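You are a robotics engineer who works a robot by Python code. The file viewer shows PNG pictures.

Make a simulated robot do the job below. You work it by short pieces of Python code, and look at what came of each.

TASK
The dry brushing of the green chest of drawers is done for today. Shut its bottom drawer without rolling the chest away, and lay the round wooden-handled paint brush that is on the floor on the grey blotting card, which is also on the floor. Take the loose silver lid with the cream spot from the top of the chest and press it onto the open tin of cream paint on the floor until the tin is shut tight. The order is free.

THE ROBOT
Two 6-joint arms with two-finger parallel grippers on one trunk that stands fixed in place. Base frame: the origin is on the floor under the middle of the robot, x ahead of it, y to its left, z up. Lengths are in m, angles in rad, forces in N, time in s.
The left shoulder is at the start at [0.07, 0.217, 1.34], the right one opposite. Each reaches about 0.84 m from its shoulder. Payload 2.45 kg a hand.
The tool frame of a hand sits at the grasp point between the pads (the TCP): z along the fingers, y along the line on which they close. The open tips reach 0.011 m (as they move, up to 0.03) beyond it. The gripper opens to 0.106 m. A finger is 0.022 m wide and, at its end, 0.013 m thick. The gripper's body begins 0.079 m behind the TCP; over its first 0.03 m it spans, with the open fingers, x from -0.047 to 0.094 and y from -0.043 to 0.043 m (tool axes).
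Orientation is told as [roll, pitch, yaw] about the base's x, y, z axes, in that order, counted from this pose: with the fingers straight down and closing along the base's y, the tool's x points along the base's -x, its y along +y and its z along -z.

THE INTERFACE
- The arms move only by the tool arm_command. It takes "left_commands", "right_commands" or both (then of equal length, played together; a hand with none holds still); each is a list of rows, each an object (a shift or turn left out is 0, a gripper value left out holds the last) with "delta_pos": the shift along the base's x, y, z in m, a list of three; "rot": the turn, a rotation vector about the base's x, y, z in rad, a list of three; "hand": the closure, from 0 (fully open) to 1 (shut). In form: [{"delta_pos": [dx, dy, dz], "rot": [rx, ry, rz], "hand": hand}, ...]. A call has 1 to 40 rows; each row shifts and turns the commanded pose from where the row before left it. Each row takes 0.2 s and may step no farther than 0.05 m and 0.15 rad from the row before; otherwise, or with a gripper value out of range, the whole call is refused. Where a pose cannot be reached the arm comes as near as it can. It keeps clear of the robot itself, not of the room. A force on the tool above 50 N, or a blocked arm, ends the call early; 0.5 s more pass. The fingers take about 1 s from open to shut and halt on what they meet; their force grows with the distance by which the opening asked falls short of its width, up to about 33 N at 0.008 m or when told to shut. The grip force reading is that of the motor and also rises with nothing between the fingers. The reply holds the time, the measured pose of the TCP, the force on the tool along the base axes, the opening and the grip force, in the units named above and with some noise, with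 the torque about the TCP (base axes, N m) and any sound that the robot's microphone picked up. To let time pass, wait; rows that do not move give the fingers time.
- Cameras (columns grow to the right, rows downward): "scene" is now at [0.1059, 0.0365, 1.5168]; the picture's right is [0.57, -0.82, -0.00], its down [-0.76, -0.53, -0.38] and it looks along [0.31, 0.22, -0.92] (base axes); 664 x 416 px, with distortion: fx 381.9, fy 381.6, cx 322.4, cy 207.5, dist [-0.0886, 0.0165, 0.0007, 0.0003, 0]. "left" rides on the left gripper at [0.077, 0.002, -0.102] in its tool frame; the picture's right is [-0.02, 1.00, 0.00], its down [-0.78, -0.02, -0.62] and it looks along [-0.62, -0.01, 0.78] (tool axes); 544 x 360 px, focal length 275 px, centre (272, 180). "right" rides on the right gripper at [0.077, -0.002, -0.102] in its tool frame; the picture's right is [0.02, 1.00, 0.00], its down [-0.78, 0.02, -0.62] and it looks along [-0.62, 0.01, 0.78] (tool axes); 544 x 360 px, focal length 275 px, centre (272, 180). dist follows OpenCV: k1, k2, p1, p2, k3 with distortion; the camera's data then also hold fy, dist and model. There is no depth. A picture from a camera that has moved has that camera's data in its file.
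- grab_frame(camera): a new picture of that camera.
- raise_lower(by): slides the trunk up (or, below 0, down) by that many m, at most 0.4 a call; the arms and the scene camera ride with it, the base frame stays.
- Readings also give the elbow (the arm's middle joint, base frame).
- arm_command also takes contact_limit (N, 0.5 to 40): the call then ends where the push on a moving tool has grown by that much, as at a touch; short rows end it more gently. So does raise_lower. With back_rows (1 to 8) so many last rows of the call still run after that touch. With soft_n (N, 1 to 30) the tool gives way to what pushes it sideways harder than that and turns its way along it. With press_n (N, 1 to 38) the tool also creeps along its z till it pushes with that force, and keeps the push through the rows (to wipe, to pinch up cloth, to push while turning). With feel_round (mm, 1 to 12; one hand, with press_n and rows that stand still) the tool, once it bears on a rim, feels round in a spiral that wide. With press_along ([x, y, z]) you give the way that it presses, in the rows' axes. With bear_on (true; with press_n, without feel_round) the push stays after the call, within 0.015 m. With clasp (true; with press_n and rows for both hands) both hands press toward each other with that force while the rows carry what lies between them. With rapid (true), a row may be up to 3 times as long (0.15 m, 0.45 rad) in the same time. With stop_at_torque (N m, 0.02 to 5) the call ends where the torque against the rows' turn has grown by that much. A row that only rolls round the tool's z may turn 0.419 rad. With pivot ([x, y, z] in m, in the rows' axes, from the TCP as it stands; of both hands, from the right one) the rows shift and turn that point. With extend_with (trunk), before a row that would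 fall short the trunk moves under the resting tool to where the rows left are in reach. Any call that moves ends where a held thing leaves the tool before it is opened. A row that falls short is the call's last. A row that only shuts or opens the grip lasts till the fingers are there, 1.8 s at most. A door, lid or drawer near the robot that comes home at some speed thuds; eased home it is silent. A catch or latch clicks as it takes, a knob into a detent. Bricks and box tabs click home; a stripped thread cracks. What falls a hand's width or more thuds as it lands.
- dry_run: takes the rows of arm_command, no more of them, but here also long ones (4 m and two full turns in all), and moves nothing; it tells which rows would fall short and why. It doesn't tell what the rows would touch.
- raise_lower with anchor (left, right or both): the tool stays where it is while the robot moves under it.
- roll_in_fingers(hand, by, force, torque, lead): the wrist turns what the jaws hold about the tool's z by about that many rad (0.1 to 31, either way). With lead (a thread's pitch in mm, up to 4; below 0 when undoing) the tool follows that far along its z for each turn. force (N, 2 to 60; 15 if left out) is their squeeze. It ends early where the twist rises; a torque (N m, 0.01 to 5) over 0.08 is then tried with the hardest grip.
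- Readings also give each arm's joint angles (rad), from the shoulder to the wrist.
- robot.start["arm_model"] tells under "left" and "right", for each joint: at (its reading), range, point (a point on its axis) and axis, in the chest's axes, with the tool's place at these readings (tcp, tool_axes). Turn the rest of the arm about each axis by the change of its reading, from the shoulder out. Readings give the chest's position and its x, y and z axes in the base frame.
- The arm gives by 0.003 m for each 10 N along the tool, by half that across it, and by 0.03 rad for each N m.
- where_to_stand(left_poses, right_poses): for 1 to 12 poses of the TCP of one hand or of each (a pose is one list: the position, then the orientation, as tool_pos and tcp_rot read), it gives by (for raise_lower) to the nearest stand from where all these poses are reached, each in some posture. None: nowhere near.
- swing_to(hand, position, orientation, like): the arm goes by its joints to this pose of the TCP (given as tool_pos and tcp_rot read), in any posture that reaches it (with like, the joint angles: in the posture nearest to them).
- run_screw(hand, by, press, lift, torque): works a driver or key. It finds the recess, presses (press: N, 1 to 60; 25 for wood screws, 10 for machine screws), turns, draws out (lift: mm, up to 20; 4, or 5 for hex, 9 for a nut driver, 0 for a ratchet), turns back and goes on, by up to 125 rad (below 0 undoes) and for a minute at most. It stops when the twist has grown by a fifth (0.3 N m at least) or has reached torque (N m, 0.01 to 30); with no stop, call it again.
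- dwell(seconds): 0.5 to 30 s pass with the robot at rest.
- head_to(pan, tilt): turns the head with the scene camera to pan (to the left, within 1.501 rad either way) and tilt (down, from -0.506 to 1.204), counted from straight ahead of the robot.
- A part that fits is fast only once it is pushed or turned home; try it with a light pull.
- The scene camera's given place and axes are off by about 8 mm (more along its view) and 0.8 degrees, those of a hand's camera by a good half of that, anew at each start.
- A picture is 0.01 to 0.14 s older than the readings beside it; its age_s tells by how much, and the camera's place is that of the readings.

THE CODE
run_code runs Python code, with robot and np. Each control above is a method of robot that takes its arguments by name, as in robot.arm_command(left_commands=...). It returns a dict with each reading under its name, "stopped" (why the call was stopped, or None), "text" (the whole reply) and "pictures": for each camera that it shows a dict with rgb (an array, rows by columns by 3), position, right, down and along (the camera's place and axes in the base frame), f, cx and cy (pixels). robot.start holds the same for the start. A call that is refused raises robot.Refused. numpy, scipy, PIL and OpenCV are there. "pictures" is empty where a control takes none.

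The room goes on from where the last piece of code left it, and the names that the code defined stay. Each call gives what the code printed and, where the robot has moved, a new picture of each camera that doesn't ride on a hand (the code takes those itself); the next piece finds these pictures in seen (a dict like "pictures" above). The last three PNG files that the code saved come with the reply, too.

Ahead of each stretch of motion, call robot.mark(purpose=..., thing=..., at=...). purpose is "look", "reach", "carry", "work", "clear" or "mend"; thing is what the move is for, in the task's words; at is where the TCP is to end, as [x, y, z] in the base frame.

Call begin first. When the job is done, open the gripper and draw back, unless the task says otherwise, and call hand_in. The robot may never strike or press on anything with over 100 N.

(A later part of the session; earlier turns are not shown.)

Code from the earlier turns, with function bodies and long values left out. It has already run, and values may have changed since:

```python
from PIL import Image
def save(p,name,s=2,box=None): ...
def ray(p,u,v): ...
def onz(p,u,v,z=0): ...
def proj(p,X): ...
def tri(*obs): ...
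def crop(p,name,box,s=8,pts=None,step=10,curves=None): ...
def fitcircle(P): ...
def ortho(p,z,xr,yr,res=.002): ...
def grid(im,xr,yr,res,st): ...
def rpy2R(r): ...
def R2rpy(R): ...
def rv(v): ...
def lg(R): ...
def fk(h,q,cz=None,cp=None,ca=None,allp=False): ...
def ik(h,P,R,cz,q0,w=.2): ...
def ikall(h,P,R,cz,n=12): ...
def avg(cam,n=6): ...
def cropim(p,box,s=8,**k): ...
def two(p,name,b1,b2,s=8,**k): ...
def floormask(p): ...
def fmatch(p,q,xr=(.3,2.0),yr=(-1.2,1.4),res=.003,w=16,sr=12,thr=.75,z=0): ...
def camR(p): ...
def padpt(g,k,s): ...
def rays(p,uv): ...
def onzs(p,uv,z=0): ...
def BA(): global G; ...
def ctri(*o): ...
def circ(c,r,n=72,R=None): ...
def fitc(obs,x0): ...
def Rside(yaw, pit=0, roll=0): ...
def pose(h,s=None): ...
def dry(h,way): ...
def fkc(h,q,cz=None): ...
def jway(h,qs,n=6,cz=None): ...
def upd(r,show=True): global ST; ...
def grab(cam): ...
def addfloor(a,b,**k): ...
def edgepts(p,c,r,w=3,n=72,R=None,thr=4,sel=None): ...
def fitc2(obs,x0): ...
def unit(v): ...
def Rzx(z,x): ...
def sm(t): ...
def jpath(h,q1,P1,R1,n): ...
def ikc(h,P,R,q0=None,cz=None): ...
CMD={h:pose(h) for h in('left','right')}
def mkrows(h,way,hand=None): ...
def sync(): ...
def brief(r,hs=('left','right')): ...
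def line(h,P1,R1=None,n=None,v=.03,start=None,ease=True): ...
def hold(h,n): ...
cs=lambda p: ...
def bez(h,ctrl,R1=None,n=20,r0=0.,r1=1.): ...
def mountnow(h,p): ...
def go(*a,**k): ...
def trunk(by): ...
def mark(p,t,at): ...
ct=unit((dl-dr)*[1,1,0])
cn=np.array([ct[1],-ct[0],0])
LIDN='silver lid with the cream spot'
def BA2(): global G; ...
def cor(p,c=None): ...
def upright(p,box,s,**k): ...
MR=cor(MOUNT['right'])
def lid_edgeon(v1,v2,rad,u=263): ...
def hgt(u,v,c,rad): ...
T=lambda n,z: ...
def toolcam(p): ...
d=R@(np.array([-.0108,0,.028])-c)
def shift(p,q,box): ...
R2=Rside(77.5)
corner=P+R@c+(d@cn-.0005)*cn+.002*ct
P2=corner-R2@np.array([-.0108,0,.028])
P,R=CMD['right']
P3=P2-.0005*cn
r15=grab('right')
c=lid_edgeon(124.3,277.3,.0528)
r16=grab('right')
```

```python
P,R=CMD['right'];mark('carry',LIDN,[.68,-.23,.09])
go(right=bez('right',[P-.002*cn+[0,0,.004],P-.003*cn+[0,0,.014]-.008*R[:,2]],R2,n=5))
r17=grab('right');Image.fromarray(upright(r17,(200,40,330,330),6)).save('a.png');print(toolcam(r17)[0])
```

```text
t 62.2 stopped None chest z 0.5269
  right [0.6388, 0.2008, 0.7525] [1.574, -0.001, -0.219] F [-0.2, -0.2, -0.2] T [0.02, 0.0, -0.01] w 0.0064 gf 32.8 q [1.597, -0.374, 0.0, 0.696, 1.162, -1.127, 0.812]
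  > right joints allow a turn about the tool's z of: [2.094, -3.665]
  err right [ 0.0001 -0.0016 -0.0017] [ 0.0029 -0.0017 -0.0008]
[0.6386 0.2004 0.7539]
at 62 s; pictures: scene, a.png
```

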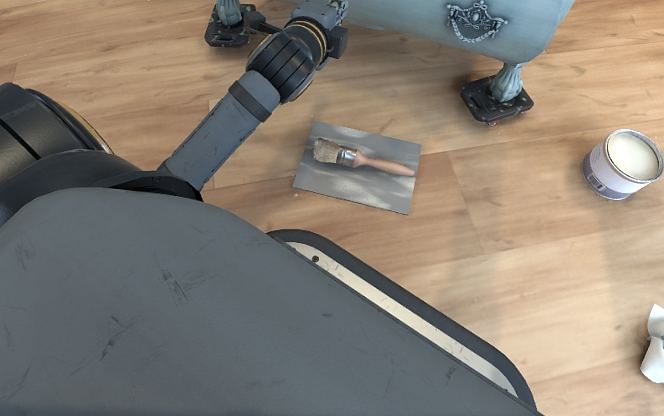

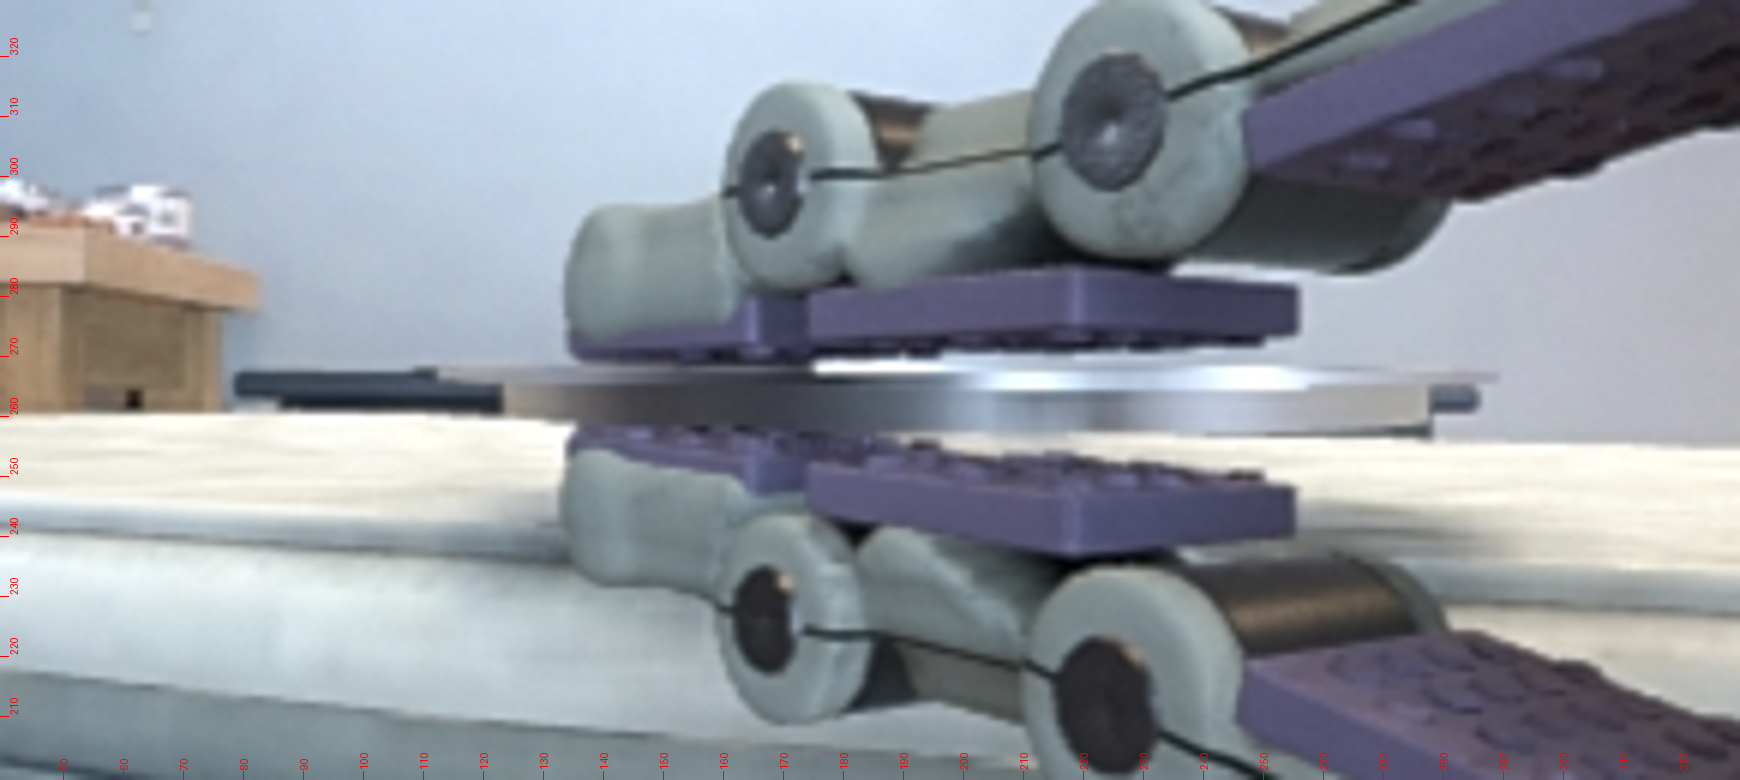

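```python
c=lid_edgeon(123,278,.0528);CL=c;CORNER=np.array([-.0108,0,.027]);rc=np.linalg.norm(c-CORNER);print(c,rc)
TIN=np.array([.7625,-.2553,.085])
Rt=Rside(25);n2=unit(Rt@(CL-CORNER));off=.0625-rc;Pt=TIN-off*n2-Rt@CL+[0,0,.0032];print(Pt,n2,ikc('right',Pt,Rt,[.4,.1,0,.7,2.5,-.6,-.9]))
P,R=CMD['right'];E=Pt+[0,0,.06]
w=bez('right',[[.57,-.16,.79],[.55,-.30,.80],[.64,-.26,.45],E],Rt,n=38,r0=.05)
t=dry('right',w+[(Pt-[0,0,.006],Rt)]);print(t)
q=None
for i,(p,r) in enumerate(w):
    q,e=ikc('right',p,r,q)
    if i%2: print(i,p,'lid',p+r@CL,'n %.3f'%((p+r@CORNER)@cn),q.round(2),round(e,4))
```

```text
[-0.0529  0.      0.0482] 0.04710105932931278
[ 0.6844 -0.2182  0.0882] [ 0.7846 -0.62    0.    ] (array([ 0.4413,  0.1636,  0.    ,  0.6019,  2.3751, -0.7636, -0.7944]), np.float64(6.750432900134979e-09))
every row is in reach
1 [0.6372 0.1941 0.7544] lid [0.6993 0.2296 0.7544] n 0.687 [ 1.57 -0.36  0.    0.75  1.15 -1.16  0.84] 0.0
3 [0.633  0.1718 0.7566] lid [0.6954 0.2068 0.7567] n 0.678 [ 1.52 -0.34  0.    0.87  1.13 -1.21  0.9 ] 0.0
5 [0.6265 0.1367 0.76  ] lid [0.6896 0.1702 0.76  ] n 0.663 [ 1.46 -0.29  0.    1.03  1.11 -1.27  0.98] 0.0
7 [0.618  0.0905 0.7639] lid [0.6824 0.1216 0.7639] n 0.644 [ 1.4  -0.22  0.    1.19  1.11 -1.34  1.06] 0.0
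9 [0.6082 0.0347 0.7672] lid [0.674  0.0627 0.7672] n 0.622 [ 1.35 -0.11  0.    1.33  1.16 -1.4   1.15] 0.0
11 [ 0.598  -0.0291  0.7672] lid [ 0.6654 -0.0049  0.7673] n 0.597 [ 1.31  0.04  0.    1.45  1.24 -1.43  1.22] 0.0
13 [ 0.5892 -0.0985  0.7584] lid [ 0.6579 -0.0787  0.7585] n 0.572 [ 1.26  0.23  0.    1.54  1.37 -1.43  1.26] 0.0
15 [ 0.5854 -0.1669  0.7291] lid [ 0.6553 -0.152   0.7291] n 0.553 [ 1.14  0.46  0.    1.61  1.53 -1.36  1.24] 0.0
17 [ 0.5908 -0.2164  0.6706] lid [ 0.6617 -0.2067  0.6706] n 0.547 [ 0.92  0.67  0.    1.69  1.7  -1.21  1.14] 0.0
19 [ 0.6029 -0.2403  0.597 ] lid [ 0.6743 -0.236   0.5971] n 0.553 [ 0.67  0.8   0.    1.75  1.8  -1.01  0.99] 0.0
21 [ 0.6171 -0.2485  0.5212] lid [ 0.6886 -0.2497  0.5213] n 0.565 [ 0.46  0.81  0.    1.77  1.83 -0.84  0.84] 0.0
23 [ 0.6314 -0.2488  0.4476] lid [ 0.7026 -0.2552  0.4476] n 0.579 [ 0.33  0.73  0.    1.75  1.79 -0.74  0.7 ] 0.0
25 [ 0.6447 -0.2449  0.3783] lid [ 0.7153 -0.2563  0.3783] n 0.593 [ 0.25  0.6   0.    1.68  1.75 -0.68  0.55] 0.0
27 [ 0.6565 -0.2391  0.3151] lid [ 0.7262 -0.255   0.3151] n 0.606 [ 0.21  0.47  0.    1.58  1.74 -0.64  0.36] 0.0
29 [ 0.6664 -0.2328  0.2596] lid [ 0.7351 -0.2526  0.2596] n 0.617 [ 0.2   0.37  0.    1.45  1.8  -0.6   0.15] 0.0
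31 [ 0.6742 -0.227   0.2134] lid [ 0.7419 -0.2501  0.2134] n 0.626 [ 0.22  0.29  0.    1.3   1.91 -0.58 -0.07] 0.0
33 [ 0.6799 -0.2223  0.1783] lid [ 0.7467 -0.2478  0.1783] n 0.633 [ 0.25  0.24  0.    1.17  2.02 -0.57 -0.26] 0.0
35 [ 0.6833 -0.2193  0.156 ] lid [ 0.7495 -0.2463  0.156 ] n 0.637 [ 0.27  0.2   0.    1.07  2.11 -0.58 -0.4 ] 0.0
37 [ 0.6844 -0.2182  0.1482] lid [ 0.7504 -0.2458  0.1482] n 0.638 [ 0.28  0.2   0.    1.03  2.15 -0.58 -0.45] 0.0
at 62 s; pictures: scene
```

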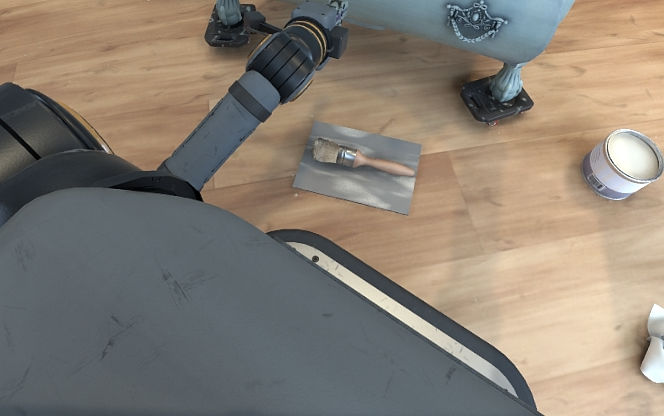

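```python
Rt=Rside(26);n2=unit(Rt@(CL-CORNER));Pt=TIN-off*n2-Rt@CL+[0,0,.0032];E=Pt+[0,0,.06]
w=bez('right',[[.57,-.16,.79],[.55,-.30,.80],[.64,-.26,.45],E],Rt,n=38,r0=.05)
t=dry('right',w+[(Pt-[0,0,.006],Rt)]);print(t)
if t.startswith('every'):
    mark('carry',LIDN,Pt);go(right=w)
r18=grab('right');S18=grab('scene');l18=grab('left');print(toolcam(r18)[0])
Image.fromarray(upright(r18,(30,70,330,340),5,curves=[proj(cor(r18),circ(TIN,.0605)),proj(cor(r18),circ(TIN*[1,1,0],.0605))])).save('a.png');crop(S18,'b.png',(520,90,664,230),7)
```

```text
every row is in reach
t 70.8 stopped None chest z 0.5269
  right [0.6852, -0.219, 0.1475] [1.571, -0.002, -1.113] F [0.4, -0.1, -0.9] T [-0.01, 0.04, -0.02] w 0.0064 gf 32.4 q [0.314, 0.197, 0.0, 0.991, 2.145, -0.618, -0.457]
  > right joints allow a turn about the tool's z of: [3.491, -2.443]
  err right [ 0.0014  0.0005 -0.0007] [-0.0017 -0.0011  0.004 ]
[ 0.6845 -0.2192  0.1494]
at 71 s; pictures: scene, a.png, b.png
```

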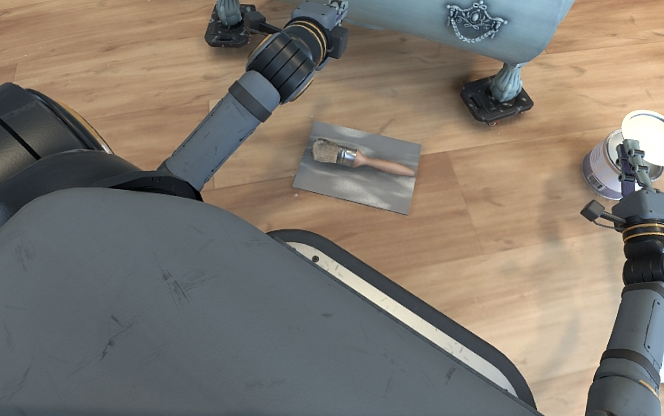

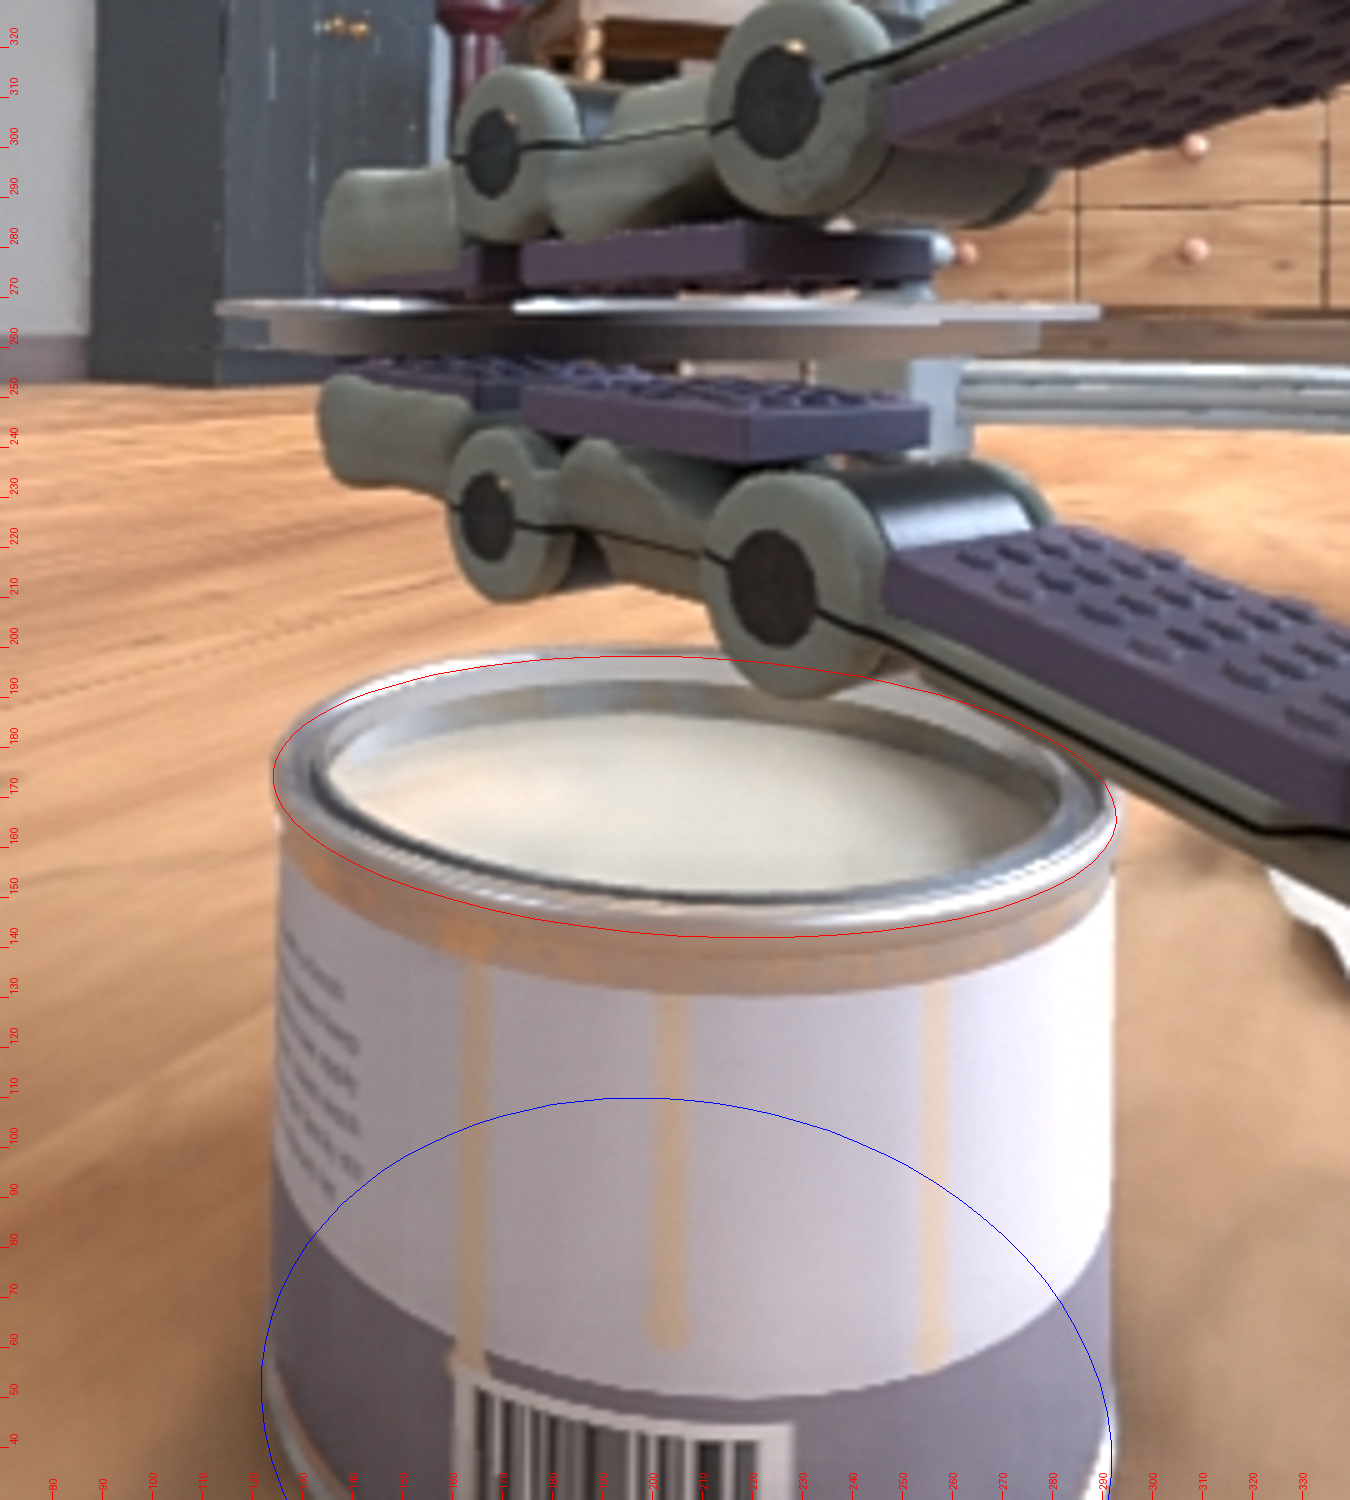

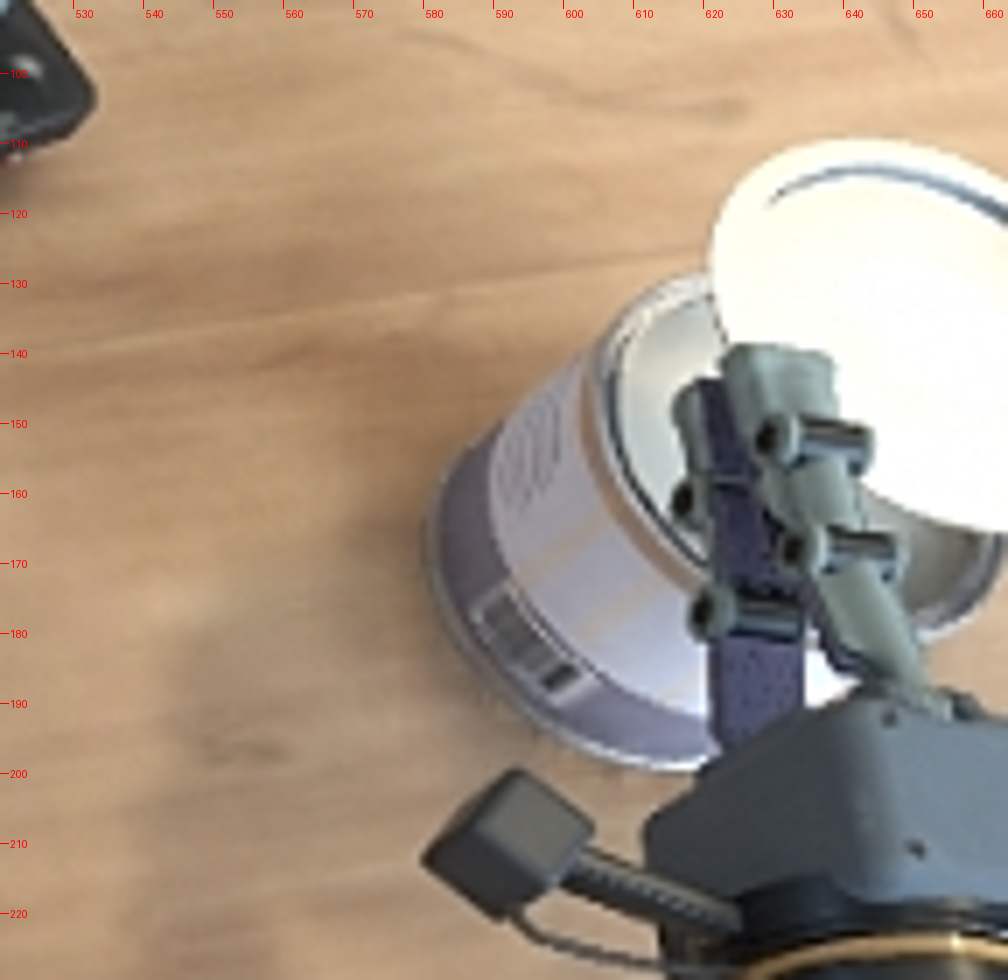

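```python
def cyl(u1,v1,u2,v2,rad):
    o,d1=ray(MR,u1,v1);_,d2=ray(MR,u2,v2);d1=unit(d1*[1,0,1]);d2=unit(d2*[1,0,1]);a=np.arccos(d1@d2)/2
    return o*[1,0,1]+unit(d1+d2)*rad/np.sin(a)
ctin=cyl(174,124,166,293.5,.061);print(ctin,cyl(150,125.2,145,292.2,.060),np.linalg.norm(ctin-CORNER))
CL=lid_edgeon(123.3,277.6,.0528);print(CL,lid_edgeon(112.7,289.3,.0605),'offset',ctin-CL,unit(CL-CORNER))
P,R=CMD['right'];want=CORNER+unit(CL-CORNER)*.0635;dP=R@(ctin-want);print(dP)
mark('carry',LIDN,Pt);go(right=line('right',P+dP+[0,0,-.052],Rt,n=9),contact_limit=3)
r19=grab('right');S19=grab('scene');print(toolcam(r19)[0])
Image.fromarray(upright(r19,(180,90,320,320),7)).save('a.png');crop(S19,'b.png',(520,90,664,230),7)
```

```text
[-0.0674  0.      0.0547] [-0.0674  0.      0.0544] 0.0630234933208809
[-0.0534  0.      0.0488] [-0.0551  0.      0.0505] offset [-0.014   0.      0.0059] [-0.8905  0.      0.4549]
[-0.001  -0.0006 -0.    ]
t 73.6 stopped None chest z 0.5269
  right [0.6847, -0.2194, 0.0954] [1.571, -0.002, -1.113] F [-0.1, 1.0, 0.0] T [-0.02, -0.02, 0.0] w 0.0064 gf 32.0 q [0.44, 0.173, 0.0, 0.632, 2.337, -0.764, -0.747]
  > right joints allow a turn about the tool's z of: [3.665, -2.269]
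  err right [ 0.0014  0.0005 -0.0006] [-0.0017 -0.0011  0.004 ]
[ 0.6835 -0.221   0.0973]
at 74 s; pictures: scene, a.png, b.png
```

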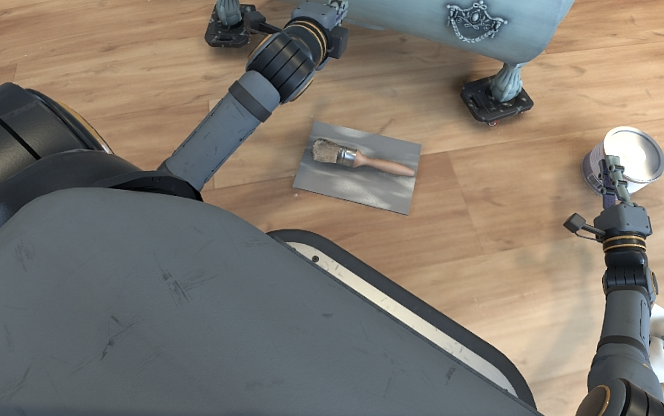

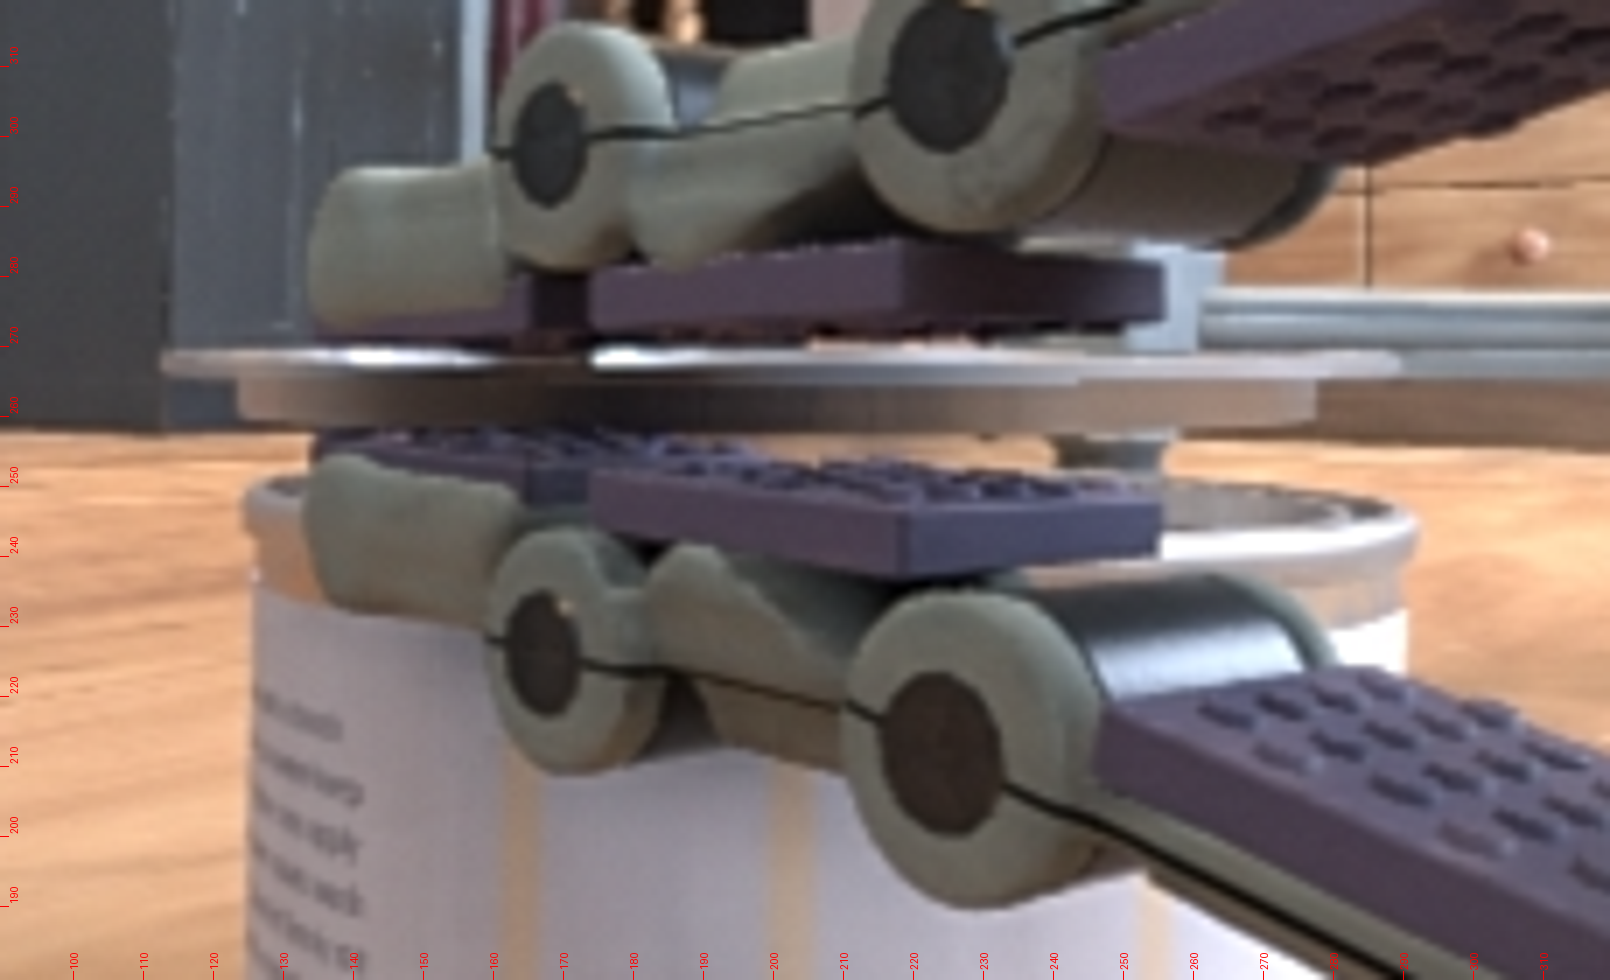

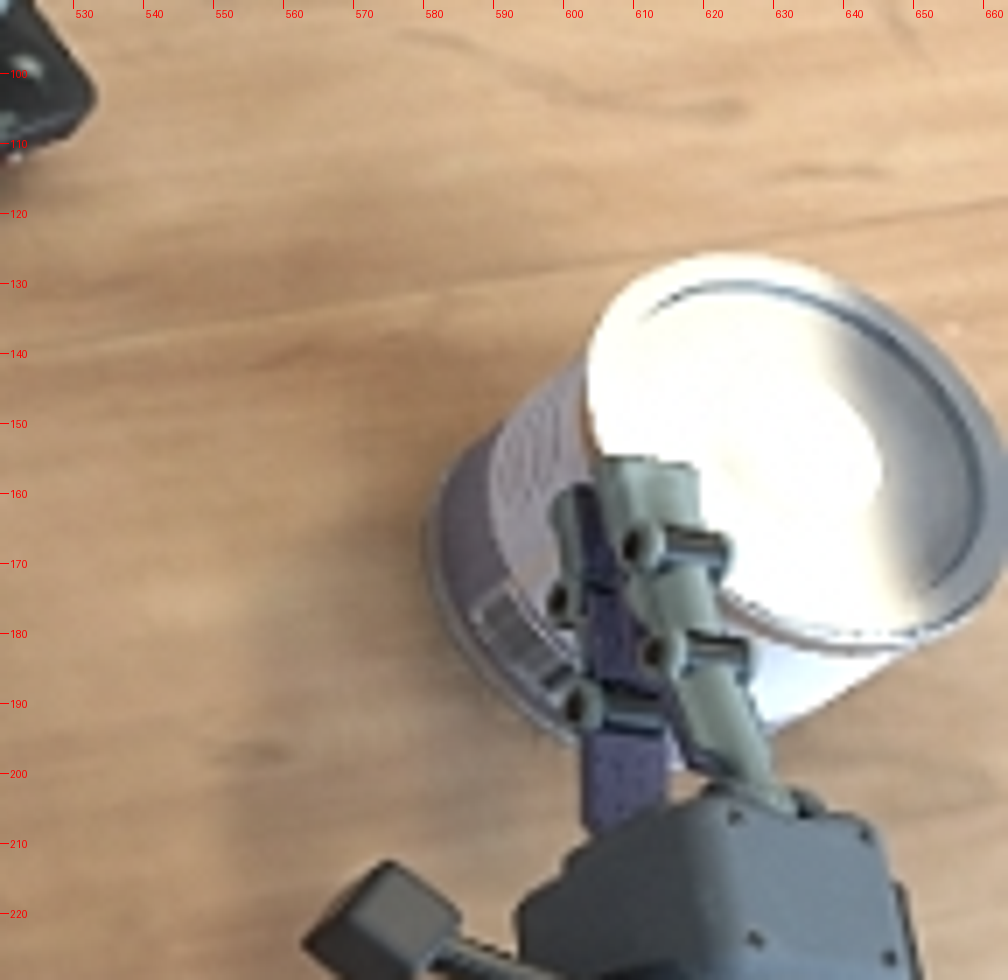

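```python
ctin=cyl(247,124.2,243,292.2,.061);print(ctin,np.linalg.norm(ctin-CORNER))
P,R=CMD['right'];E=P+.0015*n2
w=line('right',E+[0,0,-.004],Rt,n=3,ease=False)+line('right',E+[0,0,-.0105],Rt,n=8,ease=False,start=(E+[0,0,-.004],Rt))
print(dry('right',w))
go(right=w,contact_limit=1.5)
r20=grab('right');S20=grab('scene');print(toolcam(r20)[0])
Image.fromarray(upright(r20,(180,90,320,320),7)).save('a.png');crop(S20,'b.png',(520,90,664,230),7)
```

```text
[-0.0671  0.      0.0558] 0.06323482770450639
every row is in reach
t 76.4 stopped stopped in row 11 (right hand): the force on the tool changed by as much as was asked; the commanded pose now lies on the row's line, as far along as the tool got chest z 0.5269
  right [0.6847, -0.2209, 0.0891] [1.57, -0.001, -1.122] F [0.1, -0.4, 0.5] T [0.05, -0.03, 0.01] w 0.0064 gf 31.8 q [0.478, 0.166, 0.0, 0.539, 2.375, -0.796, -0.808]
  > right joints allow a turn about the tool's z of: [3.84, -2.094]
  > stopped in row 11 (right hand): the force on the tool changed by as much as was asked; the commanded pose now lies on the row's line, as far along as the tool got
  err right [-0.0003 -0.0003  0.0038] [-0.0012  0.0003 -0.005 ]
[ 0.6827 -0.219   0.0891]
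at 76 s; pictures: scene, a.png, b.png
```

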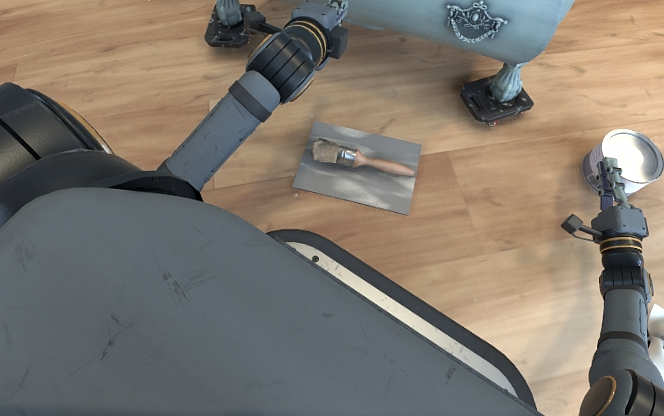

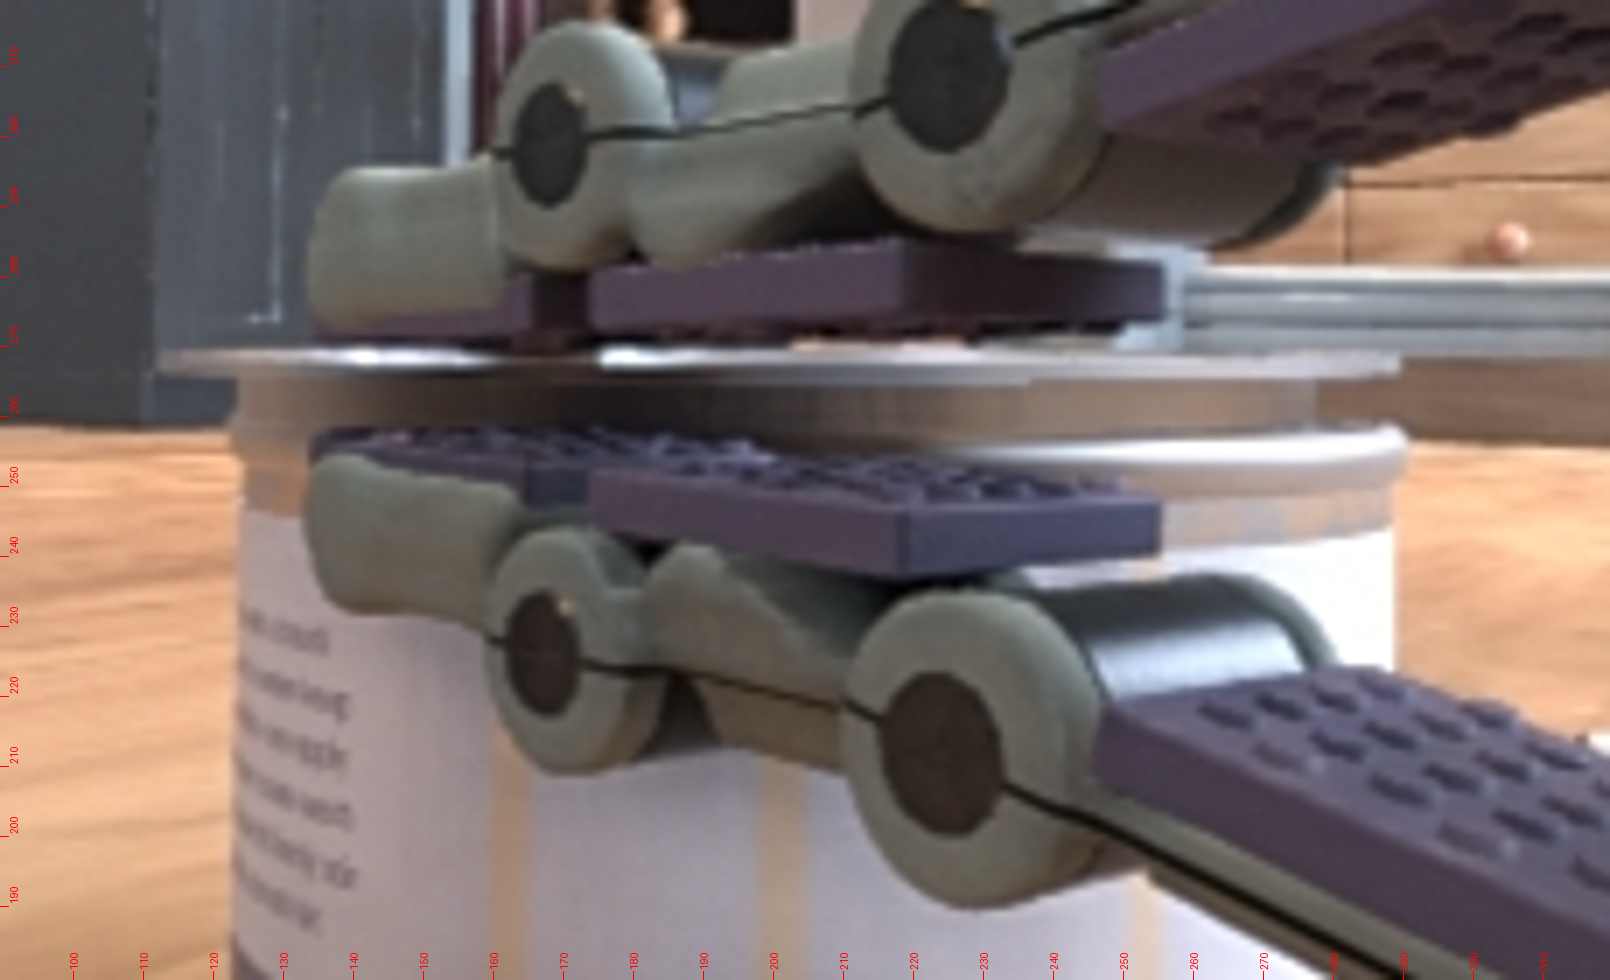

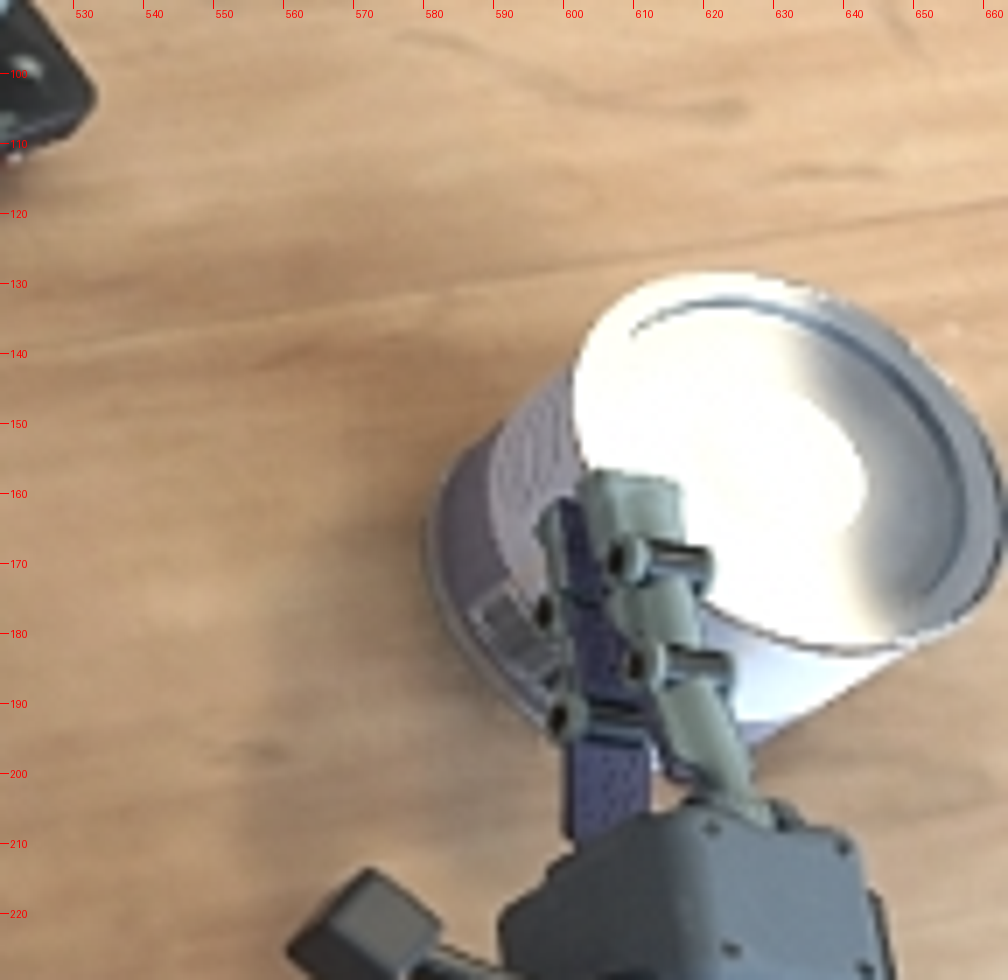

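```python
P,R=CMD['right'];mark('clear',LIDN,P)
go(right=hold('right',3),rh=[.89,.85,.85])
r21=grab('right');S21=grab('scene');print(toolcam(r21)[0])
Image.fromarray(upright(r21,(180,90,320,320),7)).save('a.png');crop(S21,'b.png',(520,90,664,230),7)
```

```text
t 77.3 stopped None chest z 0.5269
  right [0.6843, -0.2205, 0.0874] [1.568, 0.001, -1.122] F [-0.2, -0.4, 0.3] T [-0.01, 0.03, -0.03] w 0.0164 gf 0.1 q [0.48, 0.166, 0.0, 0.538, 2.375, -0.796, -0.81]
  > right joints allow a turn about the tool's z of: [3.84, -2.094]
  err right [-0.0004  0.0004 -0.0017] [ 0.0009  0.0027 -0.    ]
[ 0.6843 -0.2198  0.088 ]
at 77 s; pictures: scene, a.png, b.png
```

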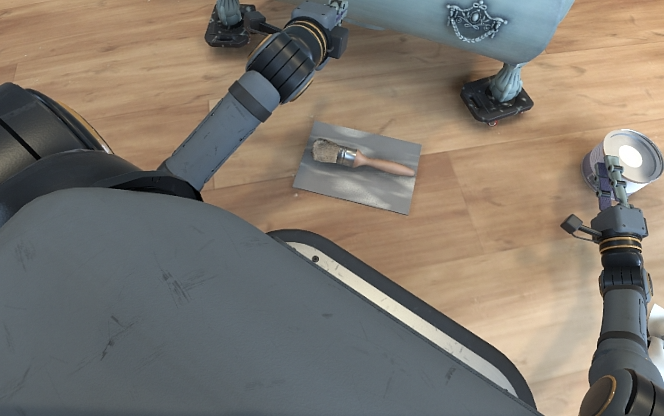

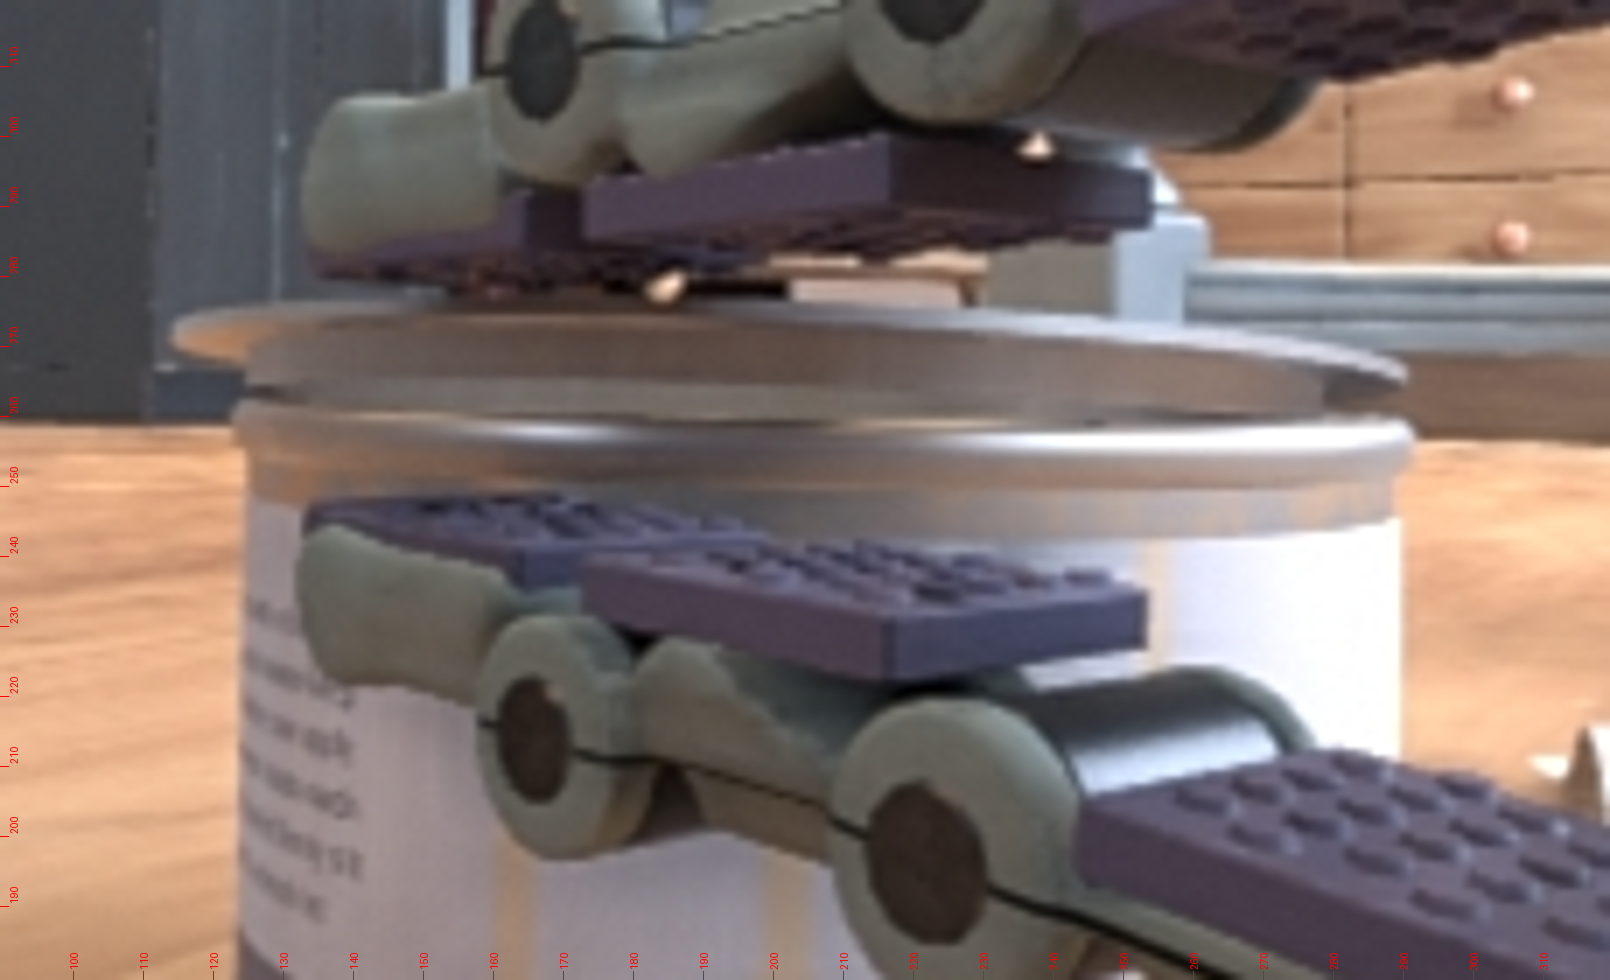

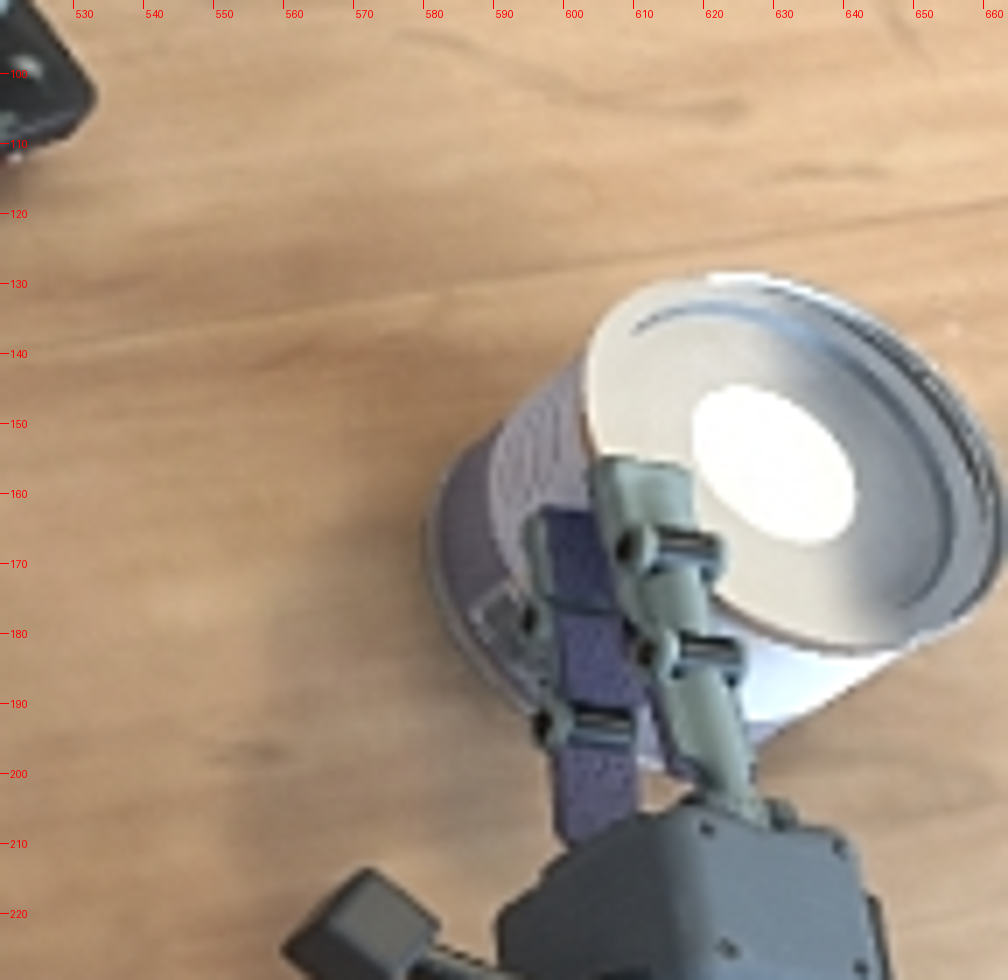

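```python
ctin=cyl(258,122.7,255,291.7,.061);cl=cyl(271,114,266,290.6,.0601);print(ctin,cl,ctin-cl,np.linalg.norm(ctin-cl))
P,R=CMD['right'];TINb=P+R@ctin;LIDb=P+R@cl;n3=unit(TINb-LIDb);print(TINb,LIDb,n3,n2)
ZR=P[2]-.003
R3=Rside(29);cs_=LIDb-.0655*n3+[0,0,.011];Ps=cs_-R3@CORNER
Pb=Ps-[0,0,.009]
w=line('right',Pb,R3,n=6)+line('right',Ps,R3,n=4,start=(Pb,R3))
Pe=TINb-.0605*n3+[0,0,.006]-Rt@CORNER
t=dry('right',w+[(Pe,Rt)]);print(t,ikc('right',Pb,R3),ikc('right',Pe,Rt))
if t.startswith('every'):
    mark('reach',LIDN,Ps);go(right=w,rh=[.85]*6+[1,1,1,1])
r22=grab('right');S22=grab('scene');print(toolcam(r22)[0])
Image.fromarray(upright(r22,(180,90,320,320),7)).save('a.png');crop(S22,'b.png',(520,90,664,230),7)
```

```text
[-0.0655  0.      0.0553] [-0.0548  0.      0.049 ] [-0.0107  0.      0.0063] 0.012443463175921139
[ 0.7628 -0.2558  0.0884] [ 0.7525 -0.2489  0.0884] [ 0.8295 -0.5585 -0.0005] [ 0.7953 -0.6062  0.    ]
every row is in reach (array([ 0.3919,  0.1876,  0.    ,  0.6791,  2.2986, -0.8052, -0.7039]), np.float64(3.659479085808822e-13)) (array([ 0.4297,  0.1819,  0.    ,  0.6377,  2.3418, -0.7686, -0.743 ]), np.float64(8.596531473642132e-11))
t 79.8 stopped None chest z 0.5269
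  right [0.6695, -0.2154, 0.099] [1.574, 0.001, -1.068] F [0.4, -0.3, -0.2] T [0.01, 0.03, -0.03] w 0.0 gf 27.8 q [0.377, 0.188, 0.0, 0.73, 2.283, -0.782, -0.674]
  > right joints allow a turn about the tool's z of: [3.665, -2.269]
  err right [ 0.0002  0.0005 -0.0005] [ 0.0024 -0.0023 -0.0034]
[ 0.6669 -0.2171  0.0996]
at 80 s; pictures: scene, a.png, b.png
```

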